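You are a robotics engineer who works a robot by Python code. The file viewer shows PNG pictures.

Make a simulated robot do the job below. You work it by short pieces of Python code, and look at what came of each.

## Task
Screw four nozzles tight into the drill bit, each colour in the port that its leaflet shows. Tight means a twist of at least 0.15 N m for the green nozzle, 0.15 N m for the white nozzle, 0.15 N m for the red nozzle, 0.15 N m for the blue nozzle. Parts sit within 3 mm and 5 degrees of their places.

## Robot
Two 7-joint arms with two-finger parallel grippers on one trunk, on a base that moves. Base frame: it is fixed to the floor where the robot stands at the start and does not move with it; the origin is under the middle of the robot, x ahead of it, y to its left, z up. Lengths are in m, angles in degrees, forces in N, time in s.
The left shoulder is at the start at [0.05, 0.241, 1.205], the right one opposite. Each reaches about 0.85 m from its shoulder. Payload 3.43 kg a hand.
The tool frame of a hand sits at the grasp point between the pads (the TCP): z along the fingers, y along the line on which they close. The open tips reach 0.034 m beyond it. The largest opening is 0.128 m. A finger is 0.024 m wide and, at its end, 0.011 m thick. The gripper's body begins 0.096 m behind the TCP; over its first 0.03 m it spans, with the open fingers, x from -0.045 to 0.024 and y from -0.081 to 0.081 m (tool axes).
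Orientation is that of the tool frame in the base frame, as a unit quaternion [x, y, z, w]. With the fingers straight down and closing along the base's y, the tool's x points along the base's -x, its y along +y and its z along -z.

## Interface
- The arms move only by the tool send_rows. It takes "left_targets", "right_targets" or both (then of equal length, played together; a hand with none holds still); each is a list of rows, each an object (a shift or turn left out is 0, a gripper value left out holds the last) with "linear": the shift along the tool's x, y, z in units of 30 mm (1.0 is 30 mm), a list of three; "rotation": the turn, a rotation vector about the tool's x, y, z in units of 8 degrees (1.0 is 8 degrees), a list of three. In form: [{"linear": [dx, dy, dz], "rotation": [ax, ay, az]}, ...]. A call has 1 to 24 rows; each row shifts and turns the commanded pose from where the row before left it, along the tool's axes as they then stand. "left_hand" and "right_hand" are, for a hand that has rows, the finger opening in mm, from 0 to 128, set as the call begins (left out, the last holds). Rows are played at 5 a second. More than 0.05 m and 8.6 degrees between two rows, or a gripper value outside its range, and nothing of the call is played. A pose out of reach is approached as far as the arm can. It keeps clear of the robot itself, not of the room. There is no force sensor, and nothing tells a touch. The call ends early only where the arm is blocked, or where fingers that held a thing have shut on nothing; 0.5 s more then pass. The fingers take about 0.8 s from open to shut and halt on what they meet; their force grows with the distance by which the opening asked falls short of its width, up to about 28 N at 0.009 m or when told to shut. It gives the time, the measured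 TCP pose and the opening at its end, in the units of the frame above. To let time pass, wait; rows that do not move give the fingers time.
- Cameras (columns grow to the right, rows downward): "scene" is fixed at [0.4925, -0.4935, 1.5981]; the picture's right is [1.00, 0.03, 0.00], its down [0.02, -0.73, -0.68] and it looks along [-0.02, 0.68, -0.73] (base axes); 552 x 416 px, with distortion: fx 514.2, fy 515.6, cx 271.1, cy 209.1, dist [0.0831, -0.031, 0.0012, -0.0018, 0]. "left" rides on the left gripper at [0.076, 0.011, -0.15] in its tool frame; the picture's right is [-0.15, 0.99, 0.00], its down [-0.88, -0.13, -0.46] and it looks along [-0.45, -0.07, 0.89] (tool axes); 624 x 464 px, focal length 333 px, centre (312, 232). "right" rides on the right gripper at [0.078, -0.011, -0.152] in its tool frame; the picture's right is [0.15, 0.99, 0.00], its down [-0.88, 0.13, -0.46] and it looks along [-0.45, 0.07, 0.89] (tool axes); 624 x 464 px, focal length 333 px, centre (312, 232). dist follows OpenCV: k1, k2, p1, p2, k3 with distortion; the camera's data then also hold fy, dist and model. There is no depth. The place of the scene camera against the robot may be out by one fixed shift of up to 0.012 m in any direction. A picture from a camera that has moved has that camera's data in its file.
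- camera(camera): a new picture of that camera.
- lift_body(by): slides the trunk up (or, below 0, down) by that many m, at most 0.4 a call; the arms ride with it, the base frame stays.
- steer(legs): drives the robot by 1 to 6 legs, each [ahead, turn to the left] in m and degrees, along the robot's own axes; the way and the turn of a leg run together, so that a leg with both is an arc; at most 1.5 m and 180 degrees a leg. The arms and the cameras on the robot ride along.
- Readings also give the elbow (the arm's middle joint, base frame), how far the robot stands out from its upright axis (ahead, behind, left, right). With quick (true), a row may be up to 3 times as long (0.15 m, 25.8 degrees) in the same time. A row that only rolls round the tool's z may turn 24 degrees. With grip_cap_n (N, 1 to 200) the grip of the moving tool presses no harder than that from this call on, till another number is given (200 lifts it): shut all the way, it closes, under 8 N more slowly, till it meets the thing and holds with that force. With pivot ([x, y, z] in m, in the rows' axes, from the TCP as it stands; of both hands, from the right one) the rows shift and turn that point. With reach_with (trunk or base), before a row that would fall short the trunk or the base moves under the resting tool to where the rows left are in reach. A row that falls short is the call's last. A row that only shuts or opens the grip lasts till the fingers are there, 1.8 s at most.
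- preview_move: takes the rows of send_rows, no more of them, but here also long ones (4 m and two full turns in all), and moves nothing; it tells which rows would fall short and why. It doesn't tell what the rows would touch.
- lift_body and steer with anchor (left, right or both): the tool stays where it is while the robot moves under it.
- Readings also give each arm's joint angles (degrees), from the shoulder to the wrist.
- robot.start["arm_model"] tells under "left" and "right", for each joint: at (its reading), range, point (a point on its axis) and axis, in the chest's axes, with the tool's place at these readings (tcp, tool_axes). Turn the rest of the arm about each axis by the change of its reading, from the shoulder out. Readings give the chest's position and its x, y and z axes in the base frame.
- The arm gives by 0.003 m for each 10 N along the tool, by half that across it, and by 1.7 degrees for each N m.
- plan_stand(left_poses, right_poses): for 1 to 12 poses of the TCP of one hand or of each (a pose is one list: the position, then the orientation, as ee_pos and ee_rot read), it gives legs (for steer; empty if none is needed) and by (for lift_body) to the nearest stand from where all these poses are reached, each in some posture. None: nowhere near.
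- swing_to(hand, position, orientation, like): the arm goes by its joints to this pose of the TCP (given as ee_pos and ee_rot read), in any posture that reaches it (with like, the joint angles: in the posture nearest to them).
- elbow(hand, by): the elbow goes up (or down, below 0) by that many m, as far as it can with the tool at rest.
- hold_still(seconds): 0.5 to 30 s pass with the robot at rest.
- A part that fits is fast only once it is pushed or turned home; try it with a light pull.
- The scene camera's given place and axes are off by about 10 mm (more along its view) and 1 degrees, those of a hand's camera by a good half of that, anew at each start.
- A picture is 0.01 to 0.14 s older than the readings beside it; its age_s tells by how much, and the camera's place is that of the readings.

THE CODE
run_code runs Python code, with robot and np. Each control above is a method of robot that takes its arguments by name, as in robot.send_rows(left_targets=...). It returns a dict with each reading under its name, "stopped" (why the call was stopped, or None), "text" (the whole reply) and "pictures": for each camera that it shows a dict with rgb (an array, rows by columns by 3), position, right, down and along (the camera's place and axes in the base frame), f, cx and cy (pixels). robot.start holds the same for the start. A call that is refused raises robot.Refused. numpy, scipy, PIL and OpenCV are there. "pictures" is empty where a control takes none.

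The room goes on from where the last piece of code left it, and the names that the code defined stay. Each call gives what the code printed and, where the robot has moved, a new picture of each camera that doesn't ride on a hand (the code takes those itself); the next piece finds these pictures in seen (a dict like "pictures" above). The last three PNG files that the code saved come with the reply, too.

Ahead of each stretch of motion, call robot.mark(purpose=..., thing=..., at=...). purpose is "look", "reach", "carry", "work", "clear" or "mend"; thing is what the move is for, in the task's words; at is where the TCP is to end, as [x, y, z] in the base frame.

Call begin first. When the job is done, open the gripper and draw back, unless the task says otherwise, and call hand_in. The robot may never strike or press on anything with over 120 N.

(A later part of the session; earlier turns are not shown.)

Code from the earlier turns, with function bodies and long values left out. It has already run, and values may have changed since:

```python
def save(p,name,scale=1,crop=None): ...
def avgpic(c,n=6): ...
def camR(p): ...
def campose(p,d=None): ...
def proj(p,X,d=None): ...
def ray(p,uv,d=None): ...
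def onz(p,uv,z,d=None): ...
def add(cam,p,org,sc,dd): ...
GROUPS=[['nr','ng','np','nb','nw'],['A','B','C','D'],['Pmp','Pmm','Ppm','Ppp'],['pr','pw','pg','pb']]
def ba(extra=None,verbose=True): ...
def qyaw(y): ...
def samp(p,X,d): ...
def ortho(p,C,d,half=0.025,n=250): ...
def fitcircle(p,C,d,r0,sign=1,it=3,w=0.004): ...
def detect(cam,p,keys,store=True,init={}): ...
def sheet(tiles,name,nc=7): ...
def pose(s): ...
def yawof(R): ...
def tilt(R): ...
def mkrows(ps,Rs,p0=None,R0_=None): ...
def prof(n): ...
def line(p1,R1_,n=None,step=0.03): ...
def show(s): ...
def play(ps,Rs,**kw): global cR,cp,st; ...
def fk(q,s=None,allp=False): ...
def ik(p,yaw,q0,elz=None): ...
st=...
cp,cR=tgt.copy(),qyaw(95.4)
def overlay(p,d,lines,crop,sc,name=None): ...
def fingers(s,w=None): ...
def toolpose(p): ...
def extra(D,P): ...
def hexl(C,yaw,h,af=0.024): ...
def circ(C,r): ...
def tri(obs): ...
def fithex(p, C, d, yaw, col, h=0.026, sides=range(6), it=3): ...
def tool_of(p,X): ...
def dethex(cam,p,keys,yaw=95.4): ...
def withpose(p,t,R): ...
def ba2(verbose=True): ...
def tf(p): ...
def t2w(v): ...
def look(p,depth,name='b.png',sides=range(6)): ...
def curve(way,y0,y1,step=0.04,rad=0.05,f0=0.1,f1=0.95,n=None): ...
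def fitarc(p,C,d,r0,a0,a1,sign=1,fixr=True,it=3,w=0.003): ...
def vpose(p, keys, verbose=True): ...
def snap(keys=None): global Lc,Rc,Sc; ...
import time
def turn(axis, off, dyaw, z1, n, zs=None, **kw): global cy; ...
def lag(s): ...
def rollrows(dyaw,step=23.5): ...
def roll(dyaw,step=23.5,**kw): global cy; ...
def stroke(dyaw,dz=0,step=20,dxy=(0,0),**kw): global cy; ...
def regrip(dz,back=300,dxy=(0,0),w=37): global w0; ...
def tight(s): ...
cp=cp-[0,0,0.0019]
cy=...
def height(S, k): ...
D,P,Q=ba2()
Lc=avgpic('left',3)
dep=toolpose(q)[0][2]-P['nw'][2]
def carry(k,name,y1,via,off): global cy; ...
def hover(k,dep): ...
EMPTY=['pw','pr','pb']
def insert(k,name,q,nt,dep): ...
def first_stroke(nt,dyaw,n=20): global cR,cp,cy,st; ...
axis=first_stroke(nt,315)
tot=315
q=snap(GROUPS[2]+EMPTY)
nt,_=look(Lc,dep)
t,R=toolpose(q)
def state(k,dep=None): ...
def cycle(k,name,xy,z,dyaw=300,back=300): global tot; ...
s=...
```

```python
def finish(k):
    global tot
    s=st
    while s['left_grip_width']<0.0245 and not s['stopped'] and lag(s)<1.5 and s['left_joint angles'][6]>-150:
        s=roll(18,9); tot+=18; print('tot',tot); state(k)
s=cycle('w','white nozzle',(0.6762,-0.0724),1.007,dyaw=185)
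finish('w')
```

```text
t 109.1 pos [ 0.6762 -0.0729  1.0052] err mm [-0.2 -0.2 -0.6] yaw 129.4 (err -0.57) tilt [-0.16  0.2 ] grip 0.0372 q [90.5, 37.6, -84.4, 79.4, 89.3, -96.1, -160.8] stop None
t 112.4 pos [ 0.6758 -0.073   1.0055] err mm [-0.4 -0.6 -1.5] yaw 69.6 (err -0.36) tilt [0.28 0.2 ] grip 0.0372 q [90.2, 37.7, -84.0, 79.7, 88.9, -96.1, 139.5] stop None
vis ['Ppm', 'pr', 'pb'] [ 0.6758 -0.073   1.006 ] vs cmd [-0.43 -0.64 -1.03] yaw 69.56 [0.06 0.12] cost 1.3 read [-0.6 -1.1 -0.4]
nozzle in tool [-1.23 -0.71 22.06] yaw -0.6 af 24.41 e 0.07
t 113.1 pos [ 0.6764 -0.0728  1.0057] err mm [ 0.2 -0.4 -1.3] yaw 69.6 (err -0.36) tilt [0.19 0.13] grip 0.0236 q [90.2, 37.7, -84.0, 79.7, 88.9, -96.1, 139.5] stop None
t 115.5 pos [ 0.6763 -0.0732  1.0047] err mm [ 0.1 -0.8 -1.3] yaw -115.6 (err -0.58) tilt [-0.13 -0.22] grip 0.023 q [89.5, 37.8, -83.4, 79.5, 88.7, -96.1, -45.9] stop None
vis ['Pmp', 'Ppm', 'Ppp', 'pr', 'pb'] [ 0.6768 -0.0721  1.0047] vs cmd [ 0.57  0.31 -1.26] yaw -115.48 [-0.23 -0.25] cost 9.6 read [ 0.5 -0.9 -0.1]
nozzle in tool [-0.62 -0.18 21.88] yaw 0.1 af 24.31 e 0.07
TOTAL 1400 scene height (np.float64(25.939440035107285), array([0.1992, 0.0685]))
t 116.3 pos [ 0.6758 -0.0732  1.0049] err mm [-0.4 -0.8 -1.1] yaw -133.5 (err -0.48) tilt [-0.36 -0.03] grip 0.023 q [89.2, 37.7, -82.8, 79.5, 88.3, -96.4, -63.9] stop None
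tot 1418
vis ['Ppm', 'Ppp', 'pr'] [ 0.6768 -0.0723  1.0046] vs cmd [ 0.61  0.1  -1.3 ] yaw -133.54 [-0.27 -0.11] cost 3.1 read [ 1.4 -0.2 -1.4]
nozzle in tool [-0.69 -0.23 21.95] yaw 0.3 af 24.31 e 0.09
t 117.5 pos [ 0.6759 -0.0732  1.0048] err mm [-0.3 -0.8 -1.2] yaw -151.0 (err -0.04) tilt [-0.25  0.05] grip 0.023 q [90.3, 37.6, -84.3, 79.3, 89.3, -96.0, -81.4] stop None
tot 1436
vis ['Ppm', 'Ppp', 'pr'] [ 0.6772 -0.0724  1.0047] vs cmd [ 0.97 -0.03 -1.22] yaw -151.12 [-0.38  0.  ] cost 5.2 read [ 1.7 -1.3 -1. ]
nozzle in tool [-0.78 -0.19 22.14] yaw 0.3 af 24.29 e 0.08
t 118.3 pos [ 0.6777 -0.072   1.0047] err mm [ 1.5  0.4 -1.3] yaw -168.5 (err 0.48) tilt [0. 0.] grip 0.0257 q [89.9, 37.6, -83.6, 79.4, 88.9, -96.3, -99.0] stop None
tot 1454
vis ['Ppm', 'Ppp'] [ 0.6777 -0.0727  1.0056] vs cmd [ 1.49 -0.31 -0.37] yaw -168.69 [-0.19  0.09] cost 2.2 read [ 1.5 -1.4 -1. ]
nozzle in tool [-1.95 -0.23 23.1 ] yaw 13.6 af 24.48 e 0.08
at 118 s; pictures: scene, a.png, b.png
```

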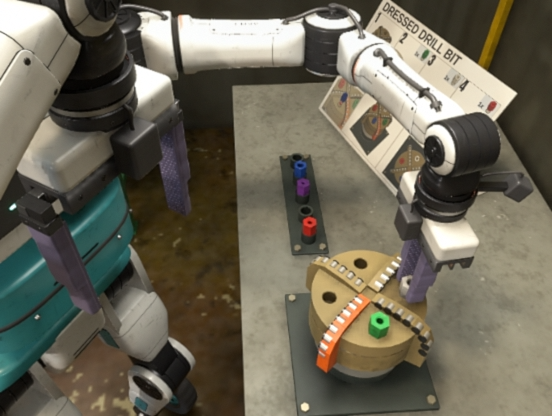

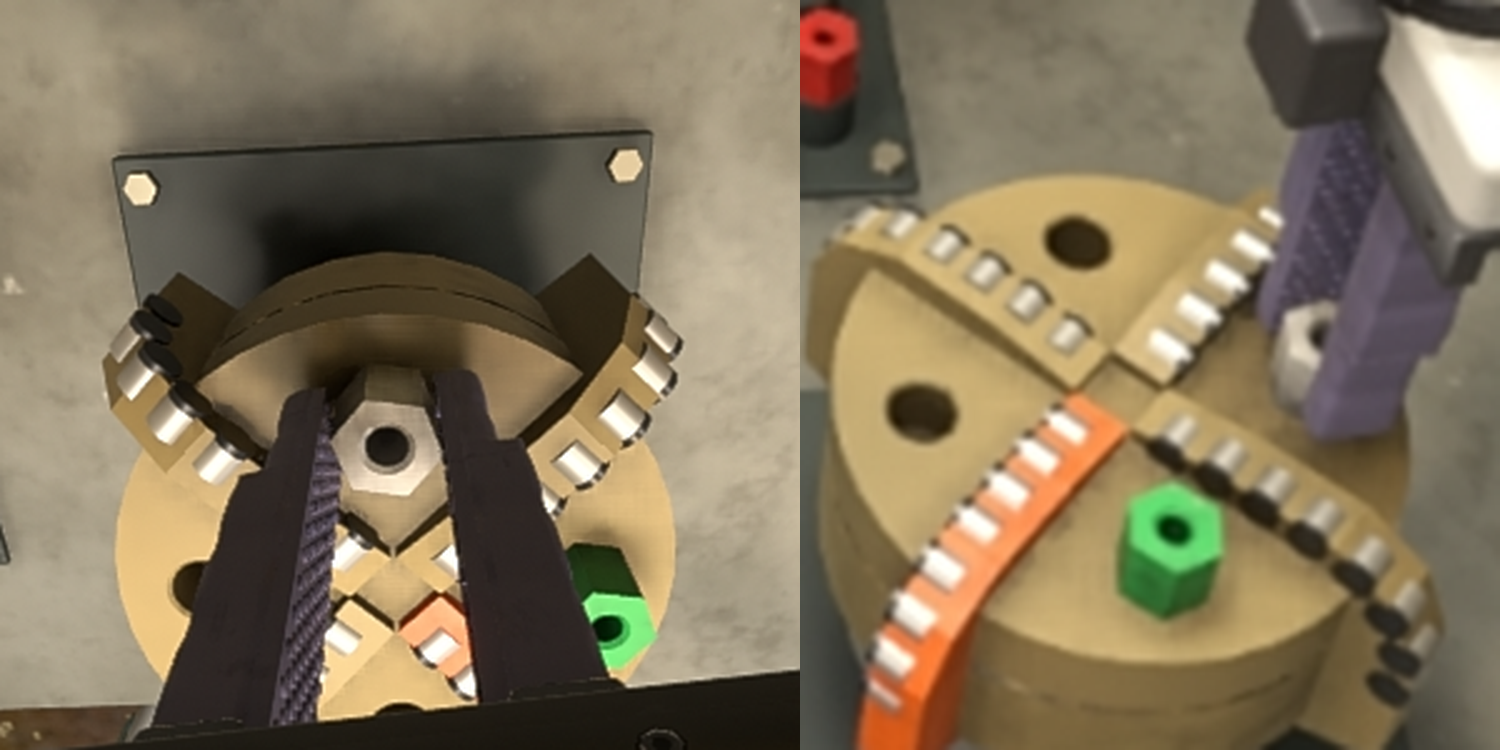

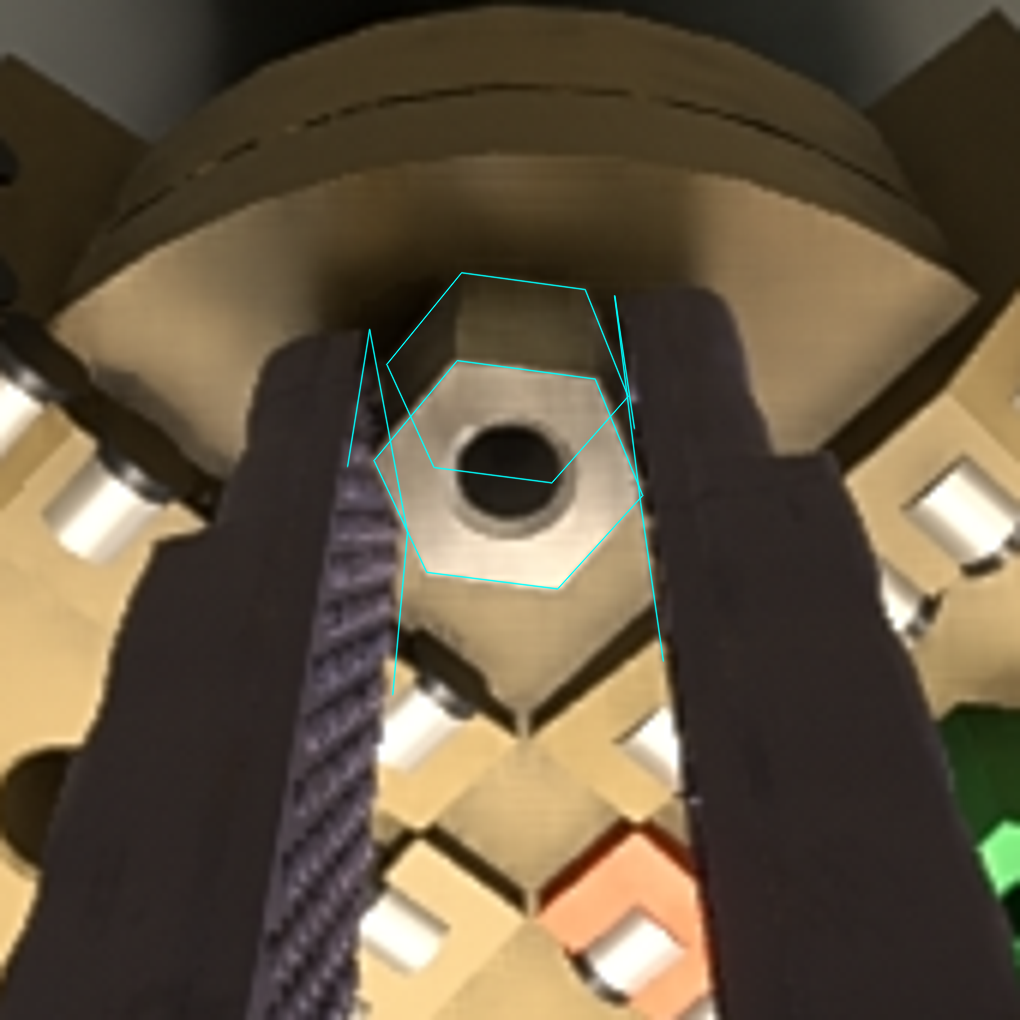

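```python
def go_next(prev,k,name,via,y1=-24.6,rad=None):
    global cy
    robot.mark(purpose='clear',thing=prev,at=[float(cp[0]),float(cp[1]),1.06])
    play([cp],[cR],left_hand=38)
    h=np.r_[P['n'+k][:2],0.905]
    ps,Rs=curve([np.r_[cp[:2],1.065]]+via+[h],cy,y1,rad=rad,f0=0.03,f1=1.0)
    pv=robot.preview_move(left_targets=mkrows(ps,Rs))['text']; print(len(ps),pv)
    assert pv.startswith('every') and len(ps)<=24
    robot.mark(purpose='reach',thing=name,at=[float(v) for v in h])
    play(ps,Rs); cy=y1; time.sleep(1.0)
    p=avgpic('left',3); save(p,'a.png',2); q=vpose(p,GROUPS[1]+['Pmp'])
    C,y,af,e=fithex(q,P['n'+k],D['left'],95.4,''); print(((C-P['n'+k])*1000).round(2),y,af,e,'tool',tool_of(q,C)*1000)
    return q,C
q,C=go_next('white nozzle','r','red nozzle',[np.r_[P['nr'][:2],1.055]],rad=[0.03,0.075])
S7=avgpic('scene',3); print(height(S7,'g'),height(S7,'w')); save(S7,'c.png',5,(290,230,450,390))
```

```text
t 119.6 pos [ 0.6765 -0.0704  1.0063] err mm [0.3 2.  0.3] yaw -169.4 (err -0.45) tilt [0. 0.] grip 0.0374 q [89.9, 37.9, -83.5, 79.8, 88.9, -96.3, -99.7] stop None
20 every row is in reach
t 124.1 pos [0.5465 0.1562 0.9044] err mm [ 1.6  0.7 -0.6] yaw -25.2 (err -0.58) tilt [0.16 0.2 ] grip 0.0374 q [77.2, 86.9, -91.0, 126.9, 80.9, -79.5, 43.6] stop None
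vis ['A', 'Pmp'] [0.5462 0.1573 0.9029] vs cmd [ 1.3   1.82 -2.11] yaw -25.19 [0.06 0.22] cost 0.8 read [ 2.   2.4 -2.3]
[0.03 0.02 0.  ] 95.17520237620549 0.024193456677308885 0.0954767974577133 tool [ 0.3492 -2.3739 49.7655]
(np.float64(25.722032492341462), array([0.0526, 0.0154])) (np.float64(25.780048703509795), array([0.0642, 0.0221]))
at 124 s; pictures: scene, a.png, c.png
```

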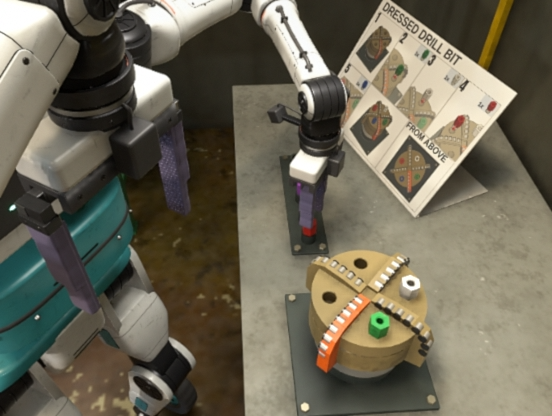

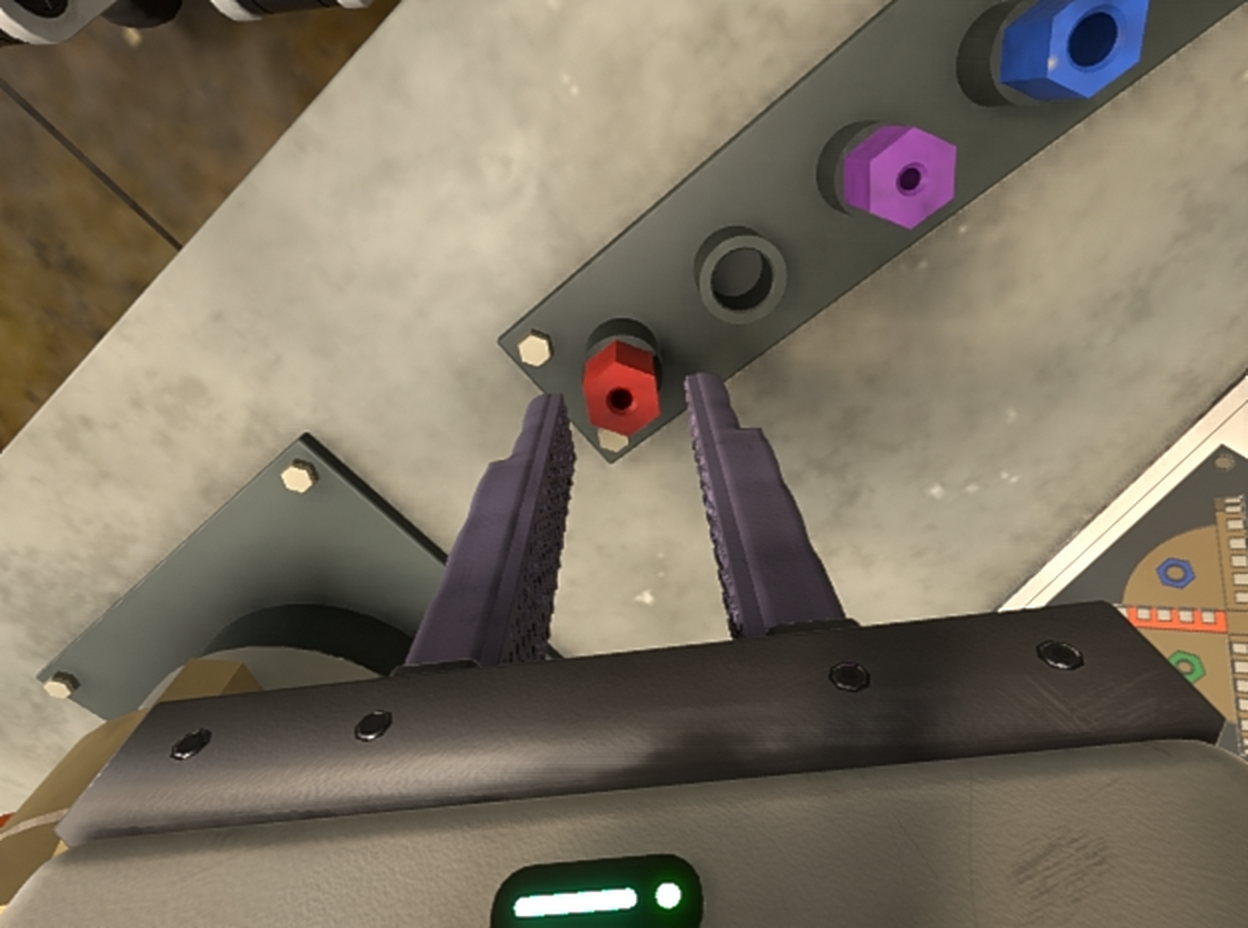

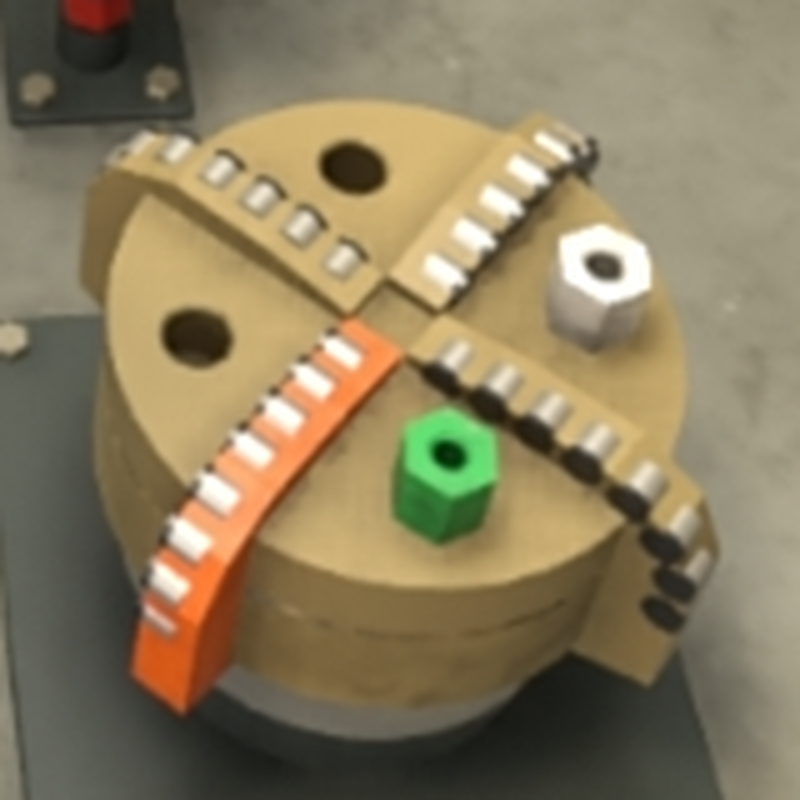

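```python
def pick(k,name,q,C,gain=0.8):
    e=tool_of(q,C); g=cp+cR.apply([e[0]*gain,e[1]*gain,e[2]-0.0182])
    robot.mark(purpose='reach',thing=name,at=[float(v) for v in g])
    play(*line(g,cR,step=0.012)); time.sleep(0.4)
    p=avgpic('left',3); q=vpose(p,GROUPS[1]+['Pmp']); dep=toolpose(q)[0][2]-P['n'+k][2]; nt,_=look(p,dep)
    g=cp+cR.apply([nt[0]*0.7,nt[1]*0.7,0]) if np.hypot(*nt[:2])>0.0012 else cp
    play([g],[cR],left_hand=0); time.sleep(0.4)
    p=avgpic('left',3); q=vpose(p,GROUPS[1]+['Pmp']); dep=toolpose(q)[0][2]-P['n'+k][2]; nt,_=look(p,dep)
    return nt,dep
nt,dep=pick('r','red nozzle',q,C)
```

```text
t 125.3 pos [0.5459 0.1559 0.8721] err mm [ 2.   2.1 -1.3] yaw -25.3 (err -0.69) tilt [0.03 0.11] grip 0.0374 q [73.4, 85.3, -93.3, 125.3, 77.0, -74.8, 44.5] stop None
vis ['A', 'Pmp'] [0.5454 0.156  0.872 ] vs cmd [ 1.46  2.2  -1.46] yaw -25.36 [0.05 0.11] cost 1.1 read [ 1.3  3.2 -1.9]
nozzle in tool [ 0.09 -0.62 18.86] yaw 0.8 af 24.18 e 0.09
t 126.1 pos [0.5459 0.1557 0.872 ] err mm [ 2.   1.9 -1.4] yaw -24.8 (err -0.22) tilt [0.02 0.11] grip 0.0234 q [73.4, 85.3, -93.3, 125.4, 76.9, -74.8, 45.1] stop None
vis ['A', 'Pmp'] [0.5454 0.1557 0.8716] vs cmd [ 1.52  1.87 -1.8 ] yaw -24.86 [0.06 0.14] cost 0.8 read [ 2.   1.3 -2.1]
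nozzle in tool [ 0.16  0.07 18.51] yaw 0.5 af 24.09 e 0.15
at 126 s; pictures: scene, b.png
```

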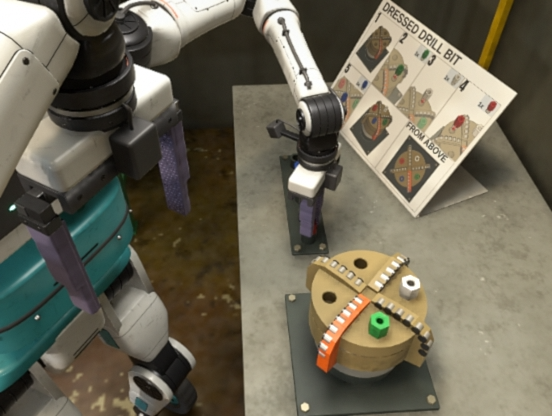

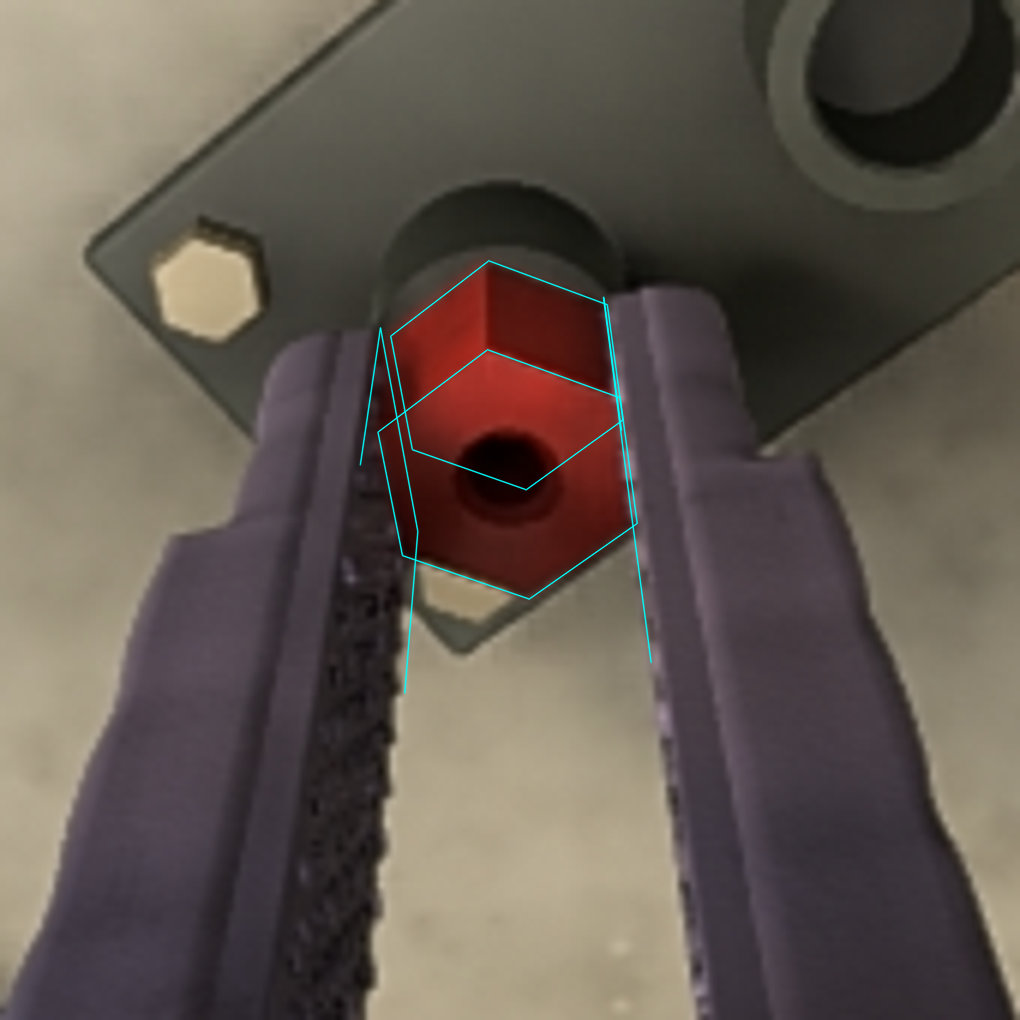

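```python
cp=cp+[0.001,0.0017,-0.0013]
carry('r','red nozzle',78,[np.r_[cp[:2],1.0],[0.565,0.105,1.07]],nt)
time.sleep(1.0); q,nt=hover('r',dep)
```

```text
16 every row is in reach
t 129.8 pos [ 0.6128 -0.0206  1.0345] err mm [-0.6 -0.3 -0.5] yaw 77.8 (err -0.18) tilt [ 0.07 -0.09] grip 0.0234 q [95.7, 50.5, -85.6, 101.3, 95.3, -97.7, 156.8] stop None
vis ['pb'] [ 0.6134 -0.0203  1.0358] vs cmd [0.   0.04 0.83] yaw 77.57 [-0.07 -0.13] cost 0.3 read [ 0.2 -0.5  0.8]
nozzle in tool [ 0.34 -0.04 18.51] yaw 1.1 af 24.01 e 0.08
port in tool: model [-0.    0.01 79.89] rim [-0.72  0.11 79.89] 0.011242141048603512 0.09961256708699781
at 130 s; pictures: scene, a.png, b.png
```

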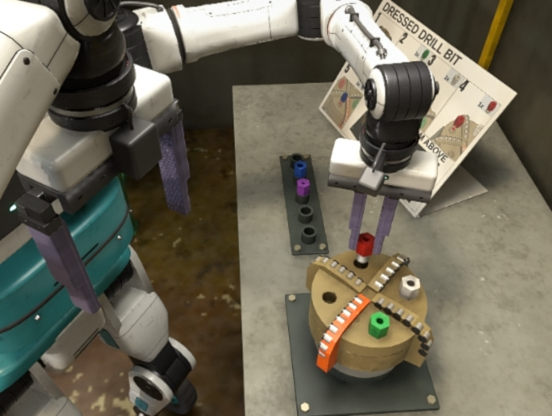

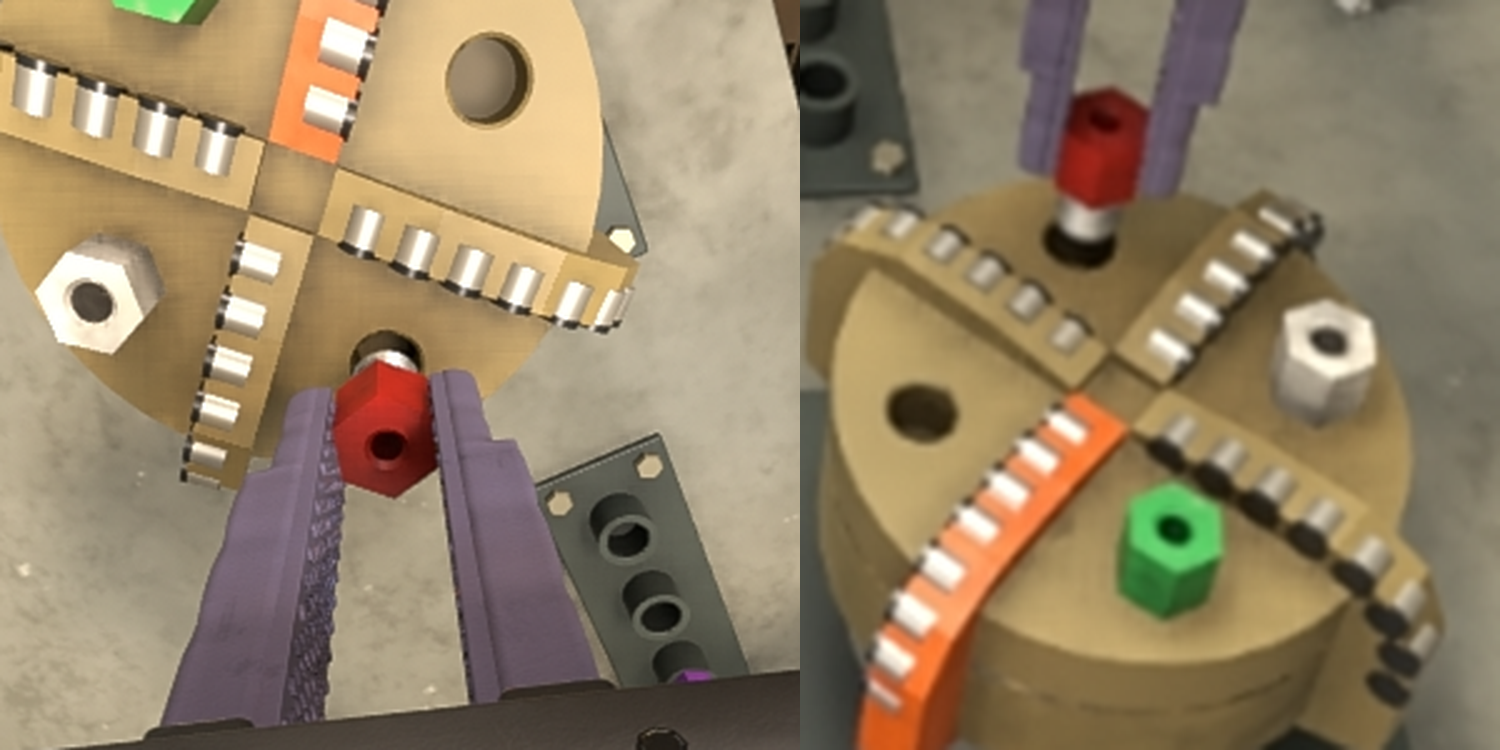

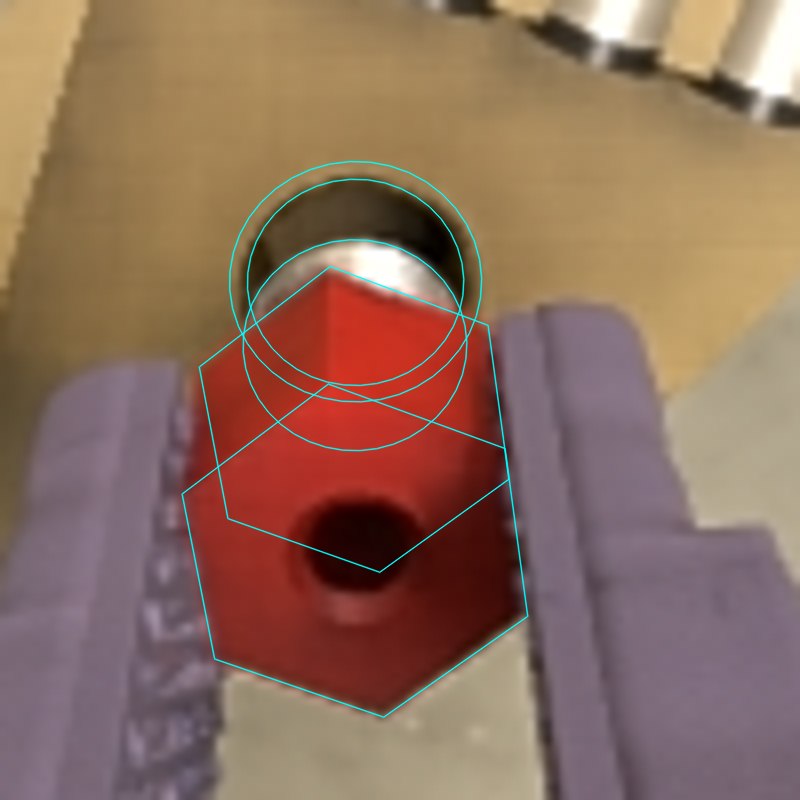

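```python
EMPTY+=['A','D']   # rack bolts serve as extra landmarks
q,nt=insert('r','red nozzle',q,nt,dep)
t,R=toolpose(q); d_=t+R@nt-P['pr']
if abs(d_[2]-0.0353)<0.002 and np.hypot(*d_[:2])<0.0015:
    robot.mark(purpose='work',thing='red nozzle',at=[float(P['pr'][0]),float(P['pr'][1]),1.007])
    axis=first_stroke(nt,315); tot=315; print(axis,P['pr'])
    time.sleep(0.4); q=snap(GROUPS[2]+EMPTY); nt,_=look(Lc,dep); t,R=toolpose(q); print('nozzle top vs port',((t+R@nt-P['pr'])*1000).round(1))
```

```text
t 131.2 pos [ 0.6137 -0.0203  1.0108] err mm [ 0.3 -0.3  4.3] yaw 77.7 (err -0.34) tilt [ 0.16 -0.02] grip 0.0234 q [92.9, 50.8, -86.5, 102.0, 93.0, -95.2, 156.8] stop None
vis ['A', 'D'] [ 0.6128 -0.0197  1.0102] vs cmd [-0.58  0.28  3.73] yaw 77.44 [ 0.05 -0.15] cost 1.8 read [-1.7  0.1  3.9]
nozzle in tool [ 0.3  -0.17 18.51] yaw 0.8 af 23.98 e 0.09
nozzle top vs port [-0.3  0.4 35.7]
t 135.6 pos [ 0.6125 -0.0207  1.0081] err mm [-0.6 -0.7  1.6] yaw 122.8 (err -0.23) tilt [ 0. -0.] grip 0.0236 q [90.5, 50.6, -83.3, 102.2, 91.7, -96.9, -157.6] stop None
[ 0.6133 -0.0203  1.0065] [ 0.6132 -0.0205  0.9559]
vis ['pb', 'A'] [ 0.6129 -0.0202  1.0088] vs cmd [-0.23 -0.19  2.3 ] yaw 122.84 [0.12 0.06] cost 2.3 read [-0.6 -1.7  2.1]
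nozzle in tool [ 0.31 -0.11 18.51] yaw 1.7 af 24.10 e 0.08
nozzle top vs port [-0.   0.1 34.3]
at 136 s; pictures: scene, a.png, b.png
```

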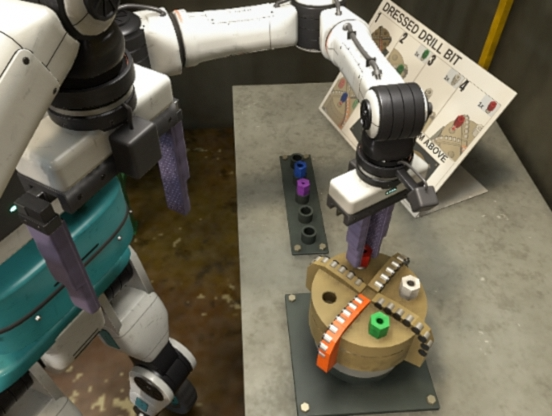

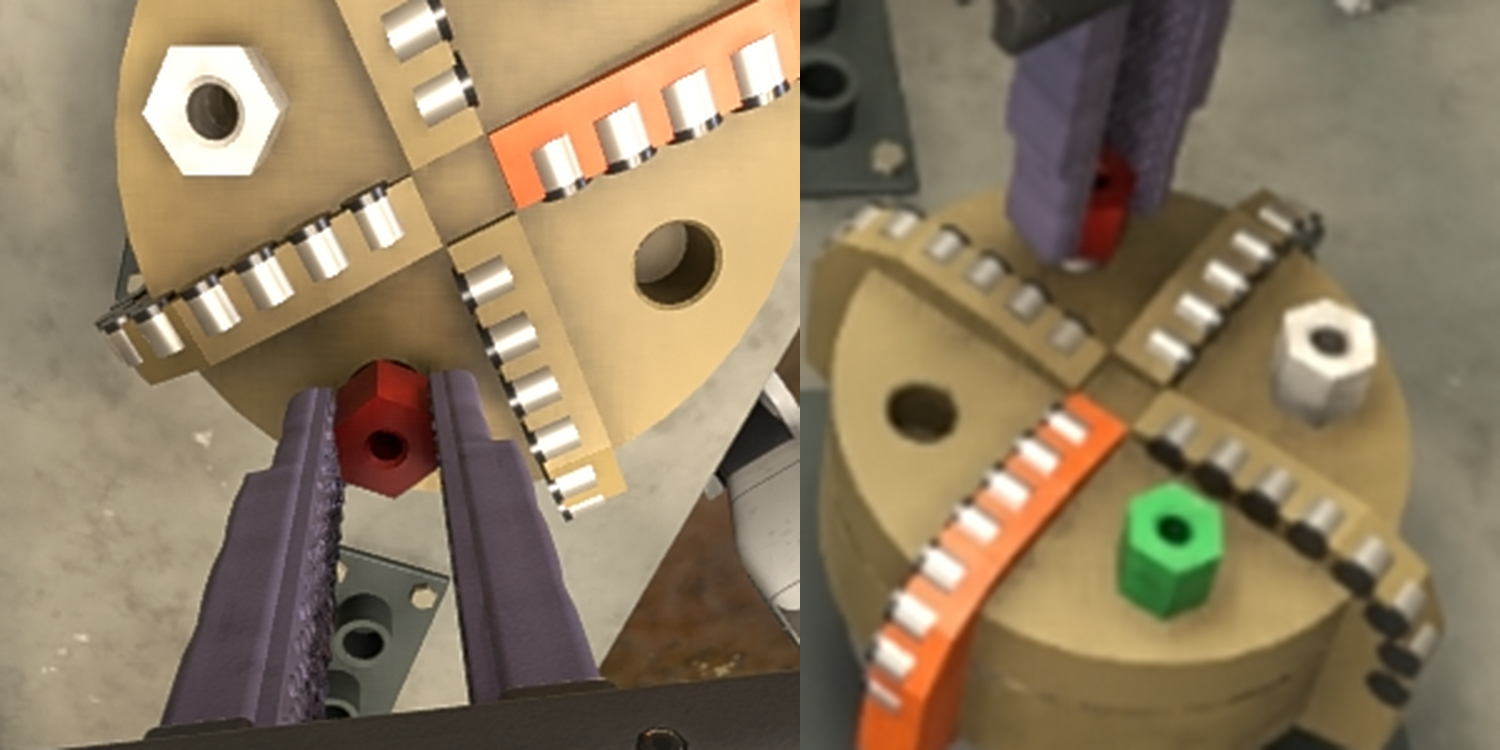

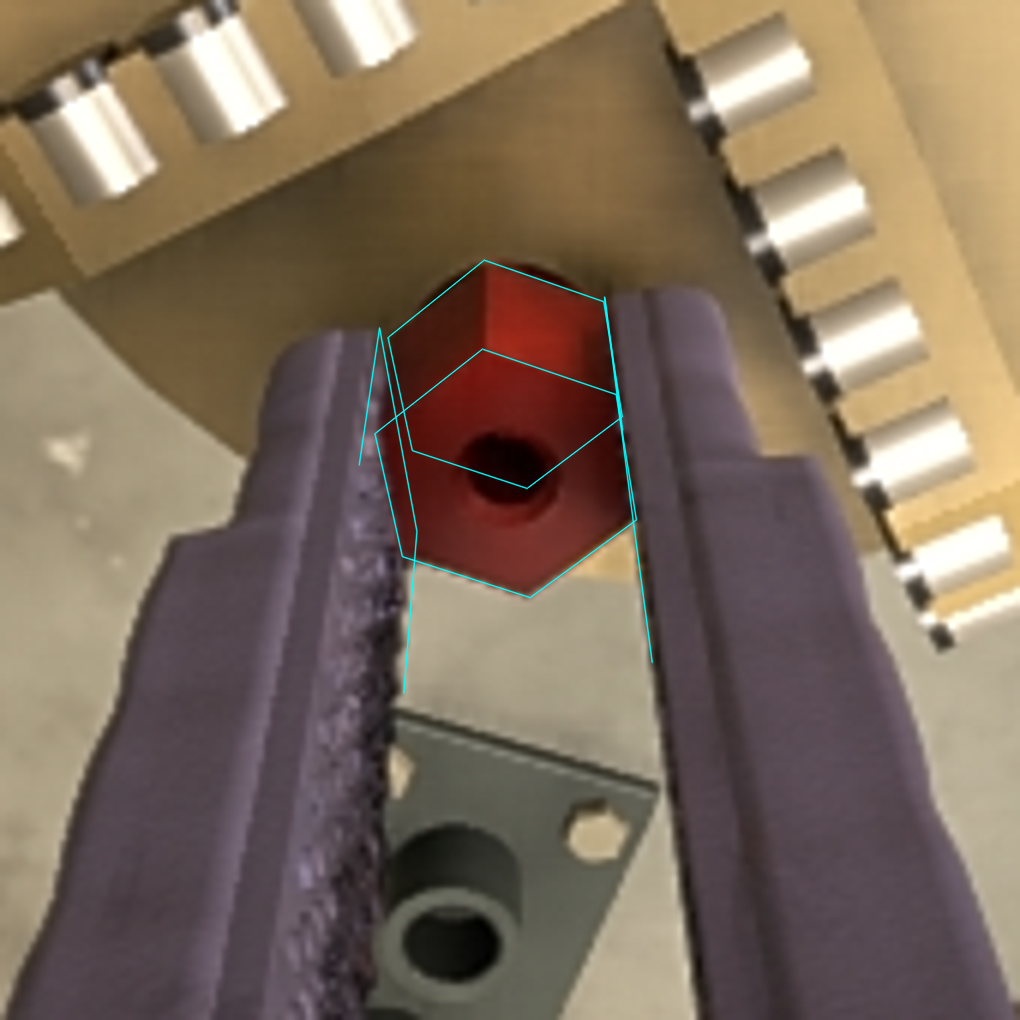

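```python
s=cycle('r','red nozzle',(0.6133,-0.0203),1.0072)
```

```text
t 136.4 pos [ 0.6119 -0.0216  1.0078] err mm [-1.2 -1.6  1.3] yaw 122.8 (err -0.23) tilt [ 0. -0.] grip 0.0375 q [90.3, 50.5, -83.4, 102.2, 91.6, -96.6, -157.5] stop None
t 139.6 pos [ 0.6145 -0.0207  1.0072] err mm [ 1.2 -0.4  0. ] yaw 62.5 (err -0.48) tilt [-0.22  0.14] grip 0.0375 q [93.2, 50.5, -87.3, 101.6, 93.2, -94.8, 141.7] stop None
vis ['Pmp', 'A', 'D'] [ 0.614  -0.0219  1.0076] vs cmd [ 0.69 -1.63  0.4 ] yaw 62.47 [-0.18  0.14] cost 0.6 read [ 0.4 -1.3  0.2]
nozzle in tool [-1.02  1.1  18.24] yaw 0.3 af 24.14 e 0.07
t 140.4 pos [ 0.6135 -0.0213  1.0074] err mm [ 0.2 -1.   0.2] yaw 62.5 (err -0.48) tilt [-0.43  0.27] grip 0.0235 q [93.2, 50.5, -87.3, 101.6, 93.4, -94.9, 141.8] stop None
t 144.1 pos [ 0.6132 -0.021   1.0051] err mm [-0.1 -0.7 -0.4] yaw 122.1 (err -0.90) tilt [-0.1   0.06] grip 0.0235 q [91.0, 50.5, -84.7, 101.9, 92.0, -95.9, -158.4] stop None
vis ['pb', 'A'] [ 0.6136 -0.0209  1.0055] vs cmd [ 0.34 -0.63  0.04] yaw 122.28 [-0.19  0.07] cost 2.1 read [ 1.2 -1.9 -0.4]
nozzle in tool [-0.98 -0.11 17.97] yaw 1.0 af 24.12 e 0.13
TOTAL 615 scene height (np.float64(30.235449252050685), array([-0.7544, -0.1623]))
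at 144 s; pictures: scene, a.png, b.png
```

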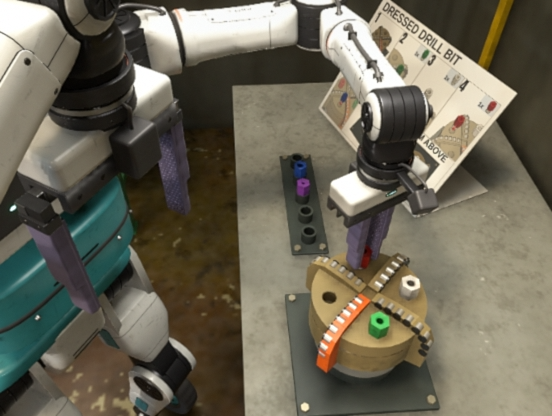

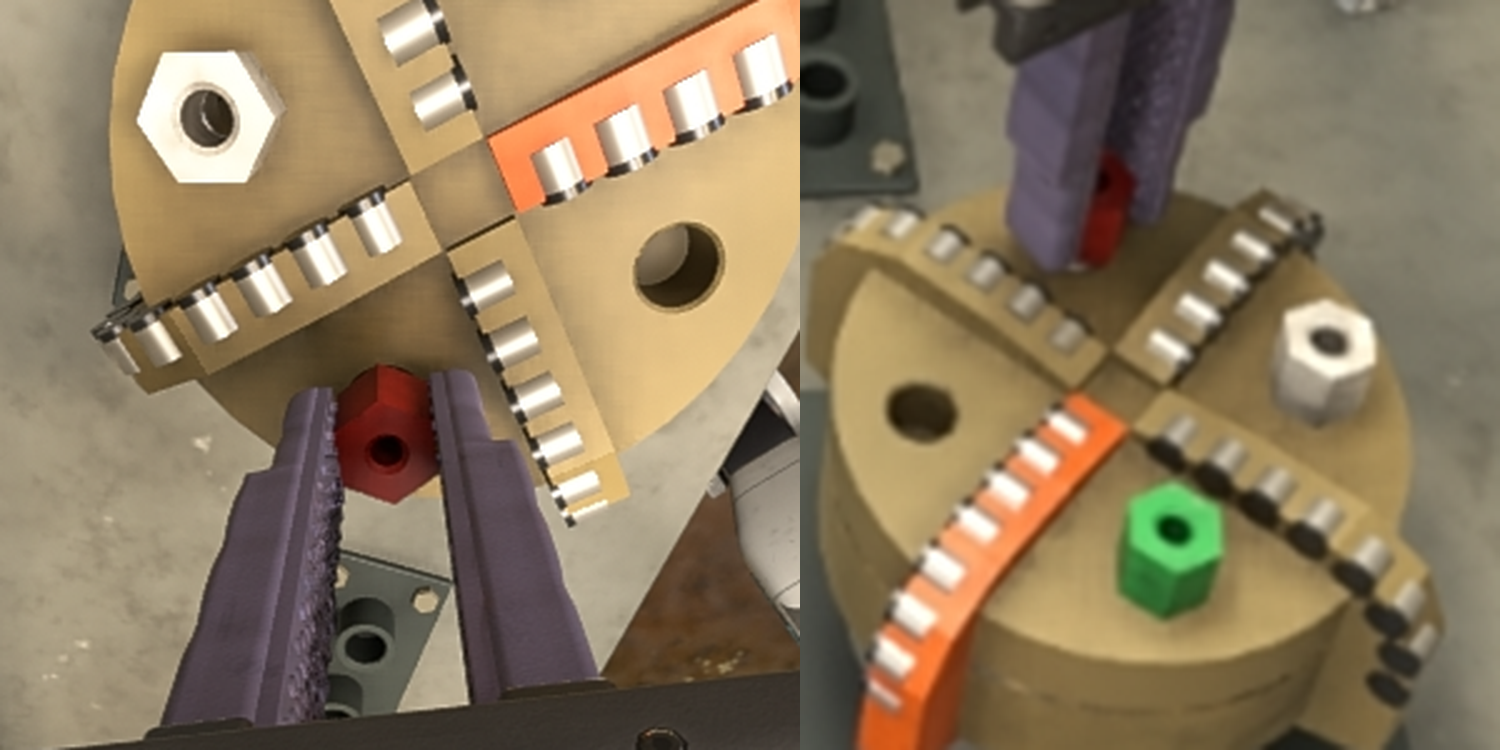

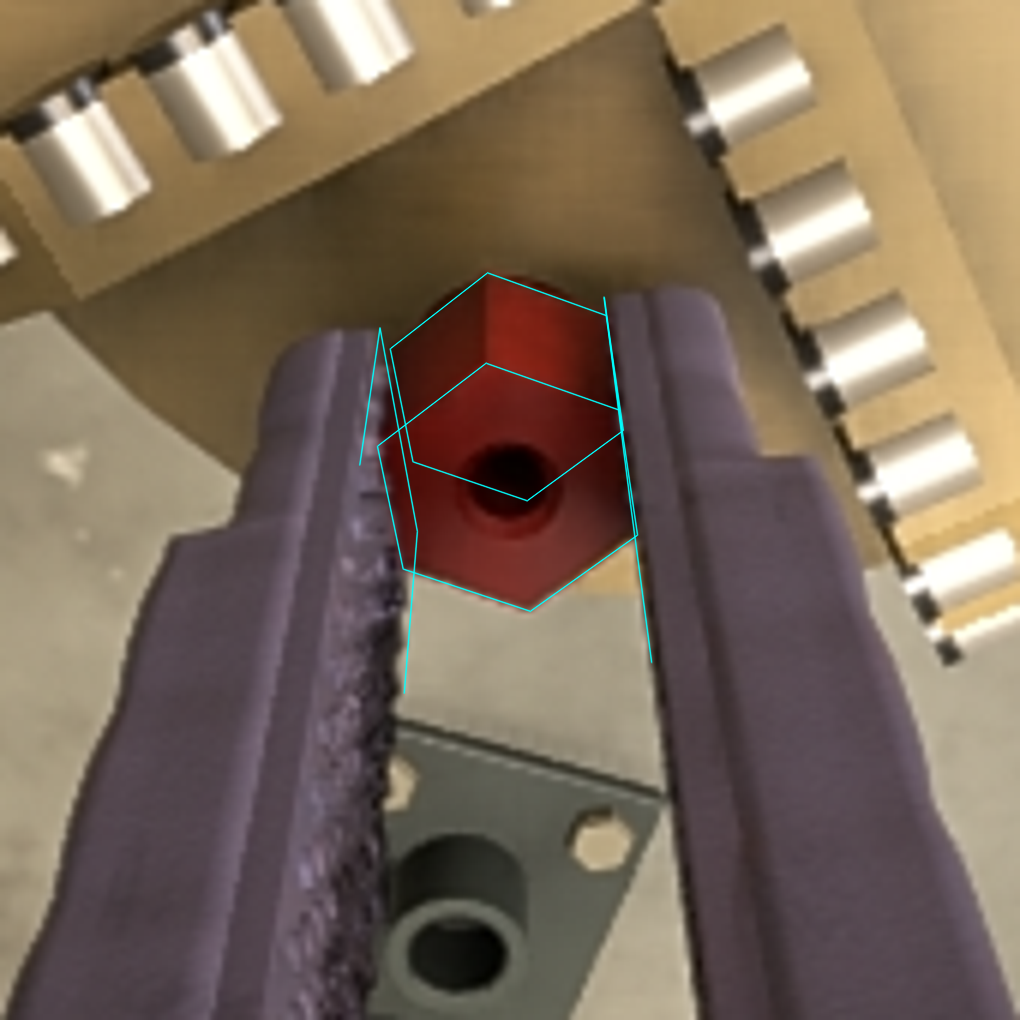

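```python
xy=(0.6129,-0.0194)
s=cycle('r','red nozzle',xy,1.0068)
if not tight(s): s=cycle('r','red nozzle',xy,1.0066)
if not tight(s): s=cycle('r','red nozzle',xy,1.0064,dyaw=203)
if not tight(s):
    s=roll(36,9); tot+=36; state('r'); finish('r')
print(tot)
```

```text
t 144.9 pos [ 0.6125 -0.0227  1.0054] err mm [-0.8 -2.4 -0.1] yaw 122.6 (err -0.39) tilt [-0.1   0.06] grip 0.0374 q [91.0, 50.4, -84.7, 101.8, 92.0, -95.9, -157.9] stop None
t 148.1 pos [ 0.6119 -0.0213  1.006 ] err mm [-1.  -1.9 -0.8] yaw 62.4 (err -0.64) tilt [-0.06  0.1 ] grip 0.0374 q [92.5, 50.8, -86.6, 102.3, 92.7, -95.0, 142.0] stop None
vis ['Pmp', 'pb', 'A'] [ 0.6124 -0.0205  1.0061] vs cmd [-0.51 -1.1  -0.7 ] yaw 62.46 [-0.06  0.03] cost 2.2 read [ 0.2 -1.9 -1.1]
nozzle in tool [-0.66 -0.74 18.53] yaw 0.0 af 24.05 e 0.06
t 148.8 pos [ 0.6123 -0.0217  1.006 ] err mm [-0.6 -2.3 -0.8] yaw 62.7 (err -0.33) tilt [ 0.06 -0.1 ] grip 0.0236 q [92.5, 50.8, -86.5, 102.3, 92.6, -94.9, 142.1] stop None
t 152.5 pos [ 0.6144 -0.0214  1.0055] err mm [ 1.5 -2.   0.4] yaw 122.4 (err -0.64) tilt [0.06 0.1 ] grip 0.0236 q [89.4, 50.6, -83.1, 102.2, 90.9, -96.4, -158.0] stop None
vis ['pb'] [ 0.6133 -0.0214  1.0054] vs cmd [ 0.35 -1.96  0.32] yaw 122.31 [0.05 0.17] cost 0.8 read [ 0.1 -2.9  0.4]
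nozzle in tool [-1.25 -0.2  19.64] yaw 0.4 af 24.06 e 0.11
TOTAL 915 scene height (np.float64(29.04790249977556), array([-0.7594, -0.1633]))
t 153.2 pos [ 0.6143 -0.0214  1.0055] err mm [ 1.4 -2.   0.4] yaw 122.4 (err -0.64) tilt [0.06 0.1 ] grip 0.0373 q [89.4, 50.5, -83.1, 102.2, 90.9, -96.4, -158.1] stop None
t 156.7 pos [ 0.6124 -0.0208  1.0069] err mm [-0.5 -1.4  0.3] yaw 62.4 (err -0.64) tilt [ 0.06 -0.1 ] grip 0.0373 q [92.7, 50.9, -87.2, 102.5, 92.7, -94.3, 142.0] stop None
vis ['Pmp', 'pb', 'A'] [ 0.6123 -0.0204  1.0067] vs cmd [-0.65 -1.02  0.11] yaw 62.44 [-0.05 -0.24] cost 1.4 read [-1.1 -1.3  0. ]
nozzle in tool [-1.03 -0.75 20.94] yaw 0.1 af 24.24 e 0.14
t 157.2 pos [ 0.6127 -0.0207  1.007 ] err mm [-0.2 -1.3  0.4] yaw 62.4 (err -0.58) tilt [ 0.02 -0.26] grip 0.0233 q [92.7, 50.9, -87.2, 102.5, 92.6, -94.3, 142.1] stop None
t 160.9 pos [ 0.6125 -0.0209  1.006 ] err mm [-0.4 -1.5  1.1] yaw 122.1 (err -0.90) tilt [ 0.36 -0.07] grip 0.0237 q [90.2, 50.7, -84.0, 102.4, 91.2, -95.9, -158.1] stop None
vis ['pb', 'A'] [ 0.6133 -0.0213  1.0061] vs cmd [ 0.43 -1.9   1.22] yaw 122.20 [ 0.26 -0.03] cost 0.2 read [ 0.7 -2.1  1.1]
nozzle in tool [-1.54 -0.22 22.14] yaw 0.3 af 24.31 e 0.11
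TOTAL 1215 scene height (np.float64(28.13551038236902), array([-2.0171, -0.4338]))
t 161.6 pos [ 0.611  -0.0201  1.0045] err mm [-1.9 -0.7 -0.4] yaw 122.1 (err -0.90) tilt [ 0.1  -0.06] grip 0.0373 q [90.2, 50.9, -84.0, 102.7, 91.3, -96.0, -158.1] stop None
t 164.8 pos [ 0.6123 -0.02    1.0067] err mm [-0.6 -0.6  0.3] yaw 62.3 (err -0.74) tilt [0.14 0.22] grip 0.0373 q [94.1, 50.8, -88.6, 102.4, 93.4, -94.1, 142.0] stop None
vis ['Pmp', 'pb', 'A'] [ 0.6121 -0.0199  1.0064] vs cmd [-0.76 -0.52  0.  ] yaw 62.34 [0.08 0.12] cost 2.1 read [-1.2 -1.2  0.1]
nozzle in tool [-0.69 -1.02 22.42] yaw 0.1 af 24.36 e 0.09
t 165.5 pos [ 0.6132 -0.02    1.0067] err mm [ 0.3 -0.6  0.3] yaw 62.4 (err -0.58) tilt [0.26 0.02] grip 0.0235 q [94.2, 50.8, -88.5, 102.4, 93.3, -94.1, 142.0] stop None
t 168.1 pos [ 0.6124 -0.0215  1.007 ] err mm [-0.5 -2.1  1.8] yaw -140.7 (err -0.74) tilt [-0.18 -0.18] grip 0.0234 q [91.2, 50.8, -84.9, 102.1, 92.2, -95.6, -61.3] stop None
vis ['Pmp', 'Ppm', 'Ppp', 'A', 'D'] [ 0.613  -0.0205  1.0059] vs cmd [ 0.12 -1.09  0.62] yaw -140.57 [-0.2  -0.13] cost 5.2 read [ 0.9 -2.3 -0.7]
nozzle in tool [-0.51 -0.25 23.1 ] yaw 0.3 af 24.29 e 0.08
TOTAL 1418 scene height (np.float64(25.55960657984467), array([0.2535, 0.0545]))
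t 169.3 pos [ 0.6122 -0.0214  1.0067] err mm [-0.7 -2.   1.5] yaw -175.9 (err 0.13) tilt [-0.11 -0.12] grip 0.0262 q [90.6, 50.7, -84.2, 102.2, 91.8, -96.0, -96.4] stop None
vis ['Ppm', 'Ppp', 'pb', 'A', 'D'] [ 0.6131 -0.021   1.0057] vs cmd [ 0.17 -1.56  0.47] yaw -175.90 [-0.23 -0.  ] cost 3.4 read [-0.4 -1.2  0.7]
nozzle in tool [-0.4  -0.27 23.16] yaw 13.8 af 24.32 e 0.06
1454
at 169 s; pictures: scene, a.png, b.png
```

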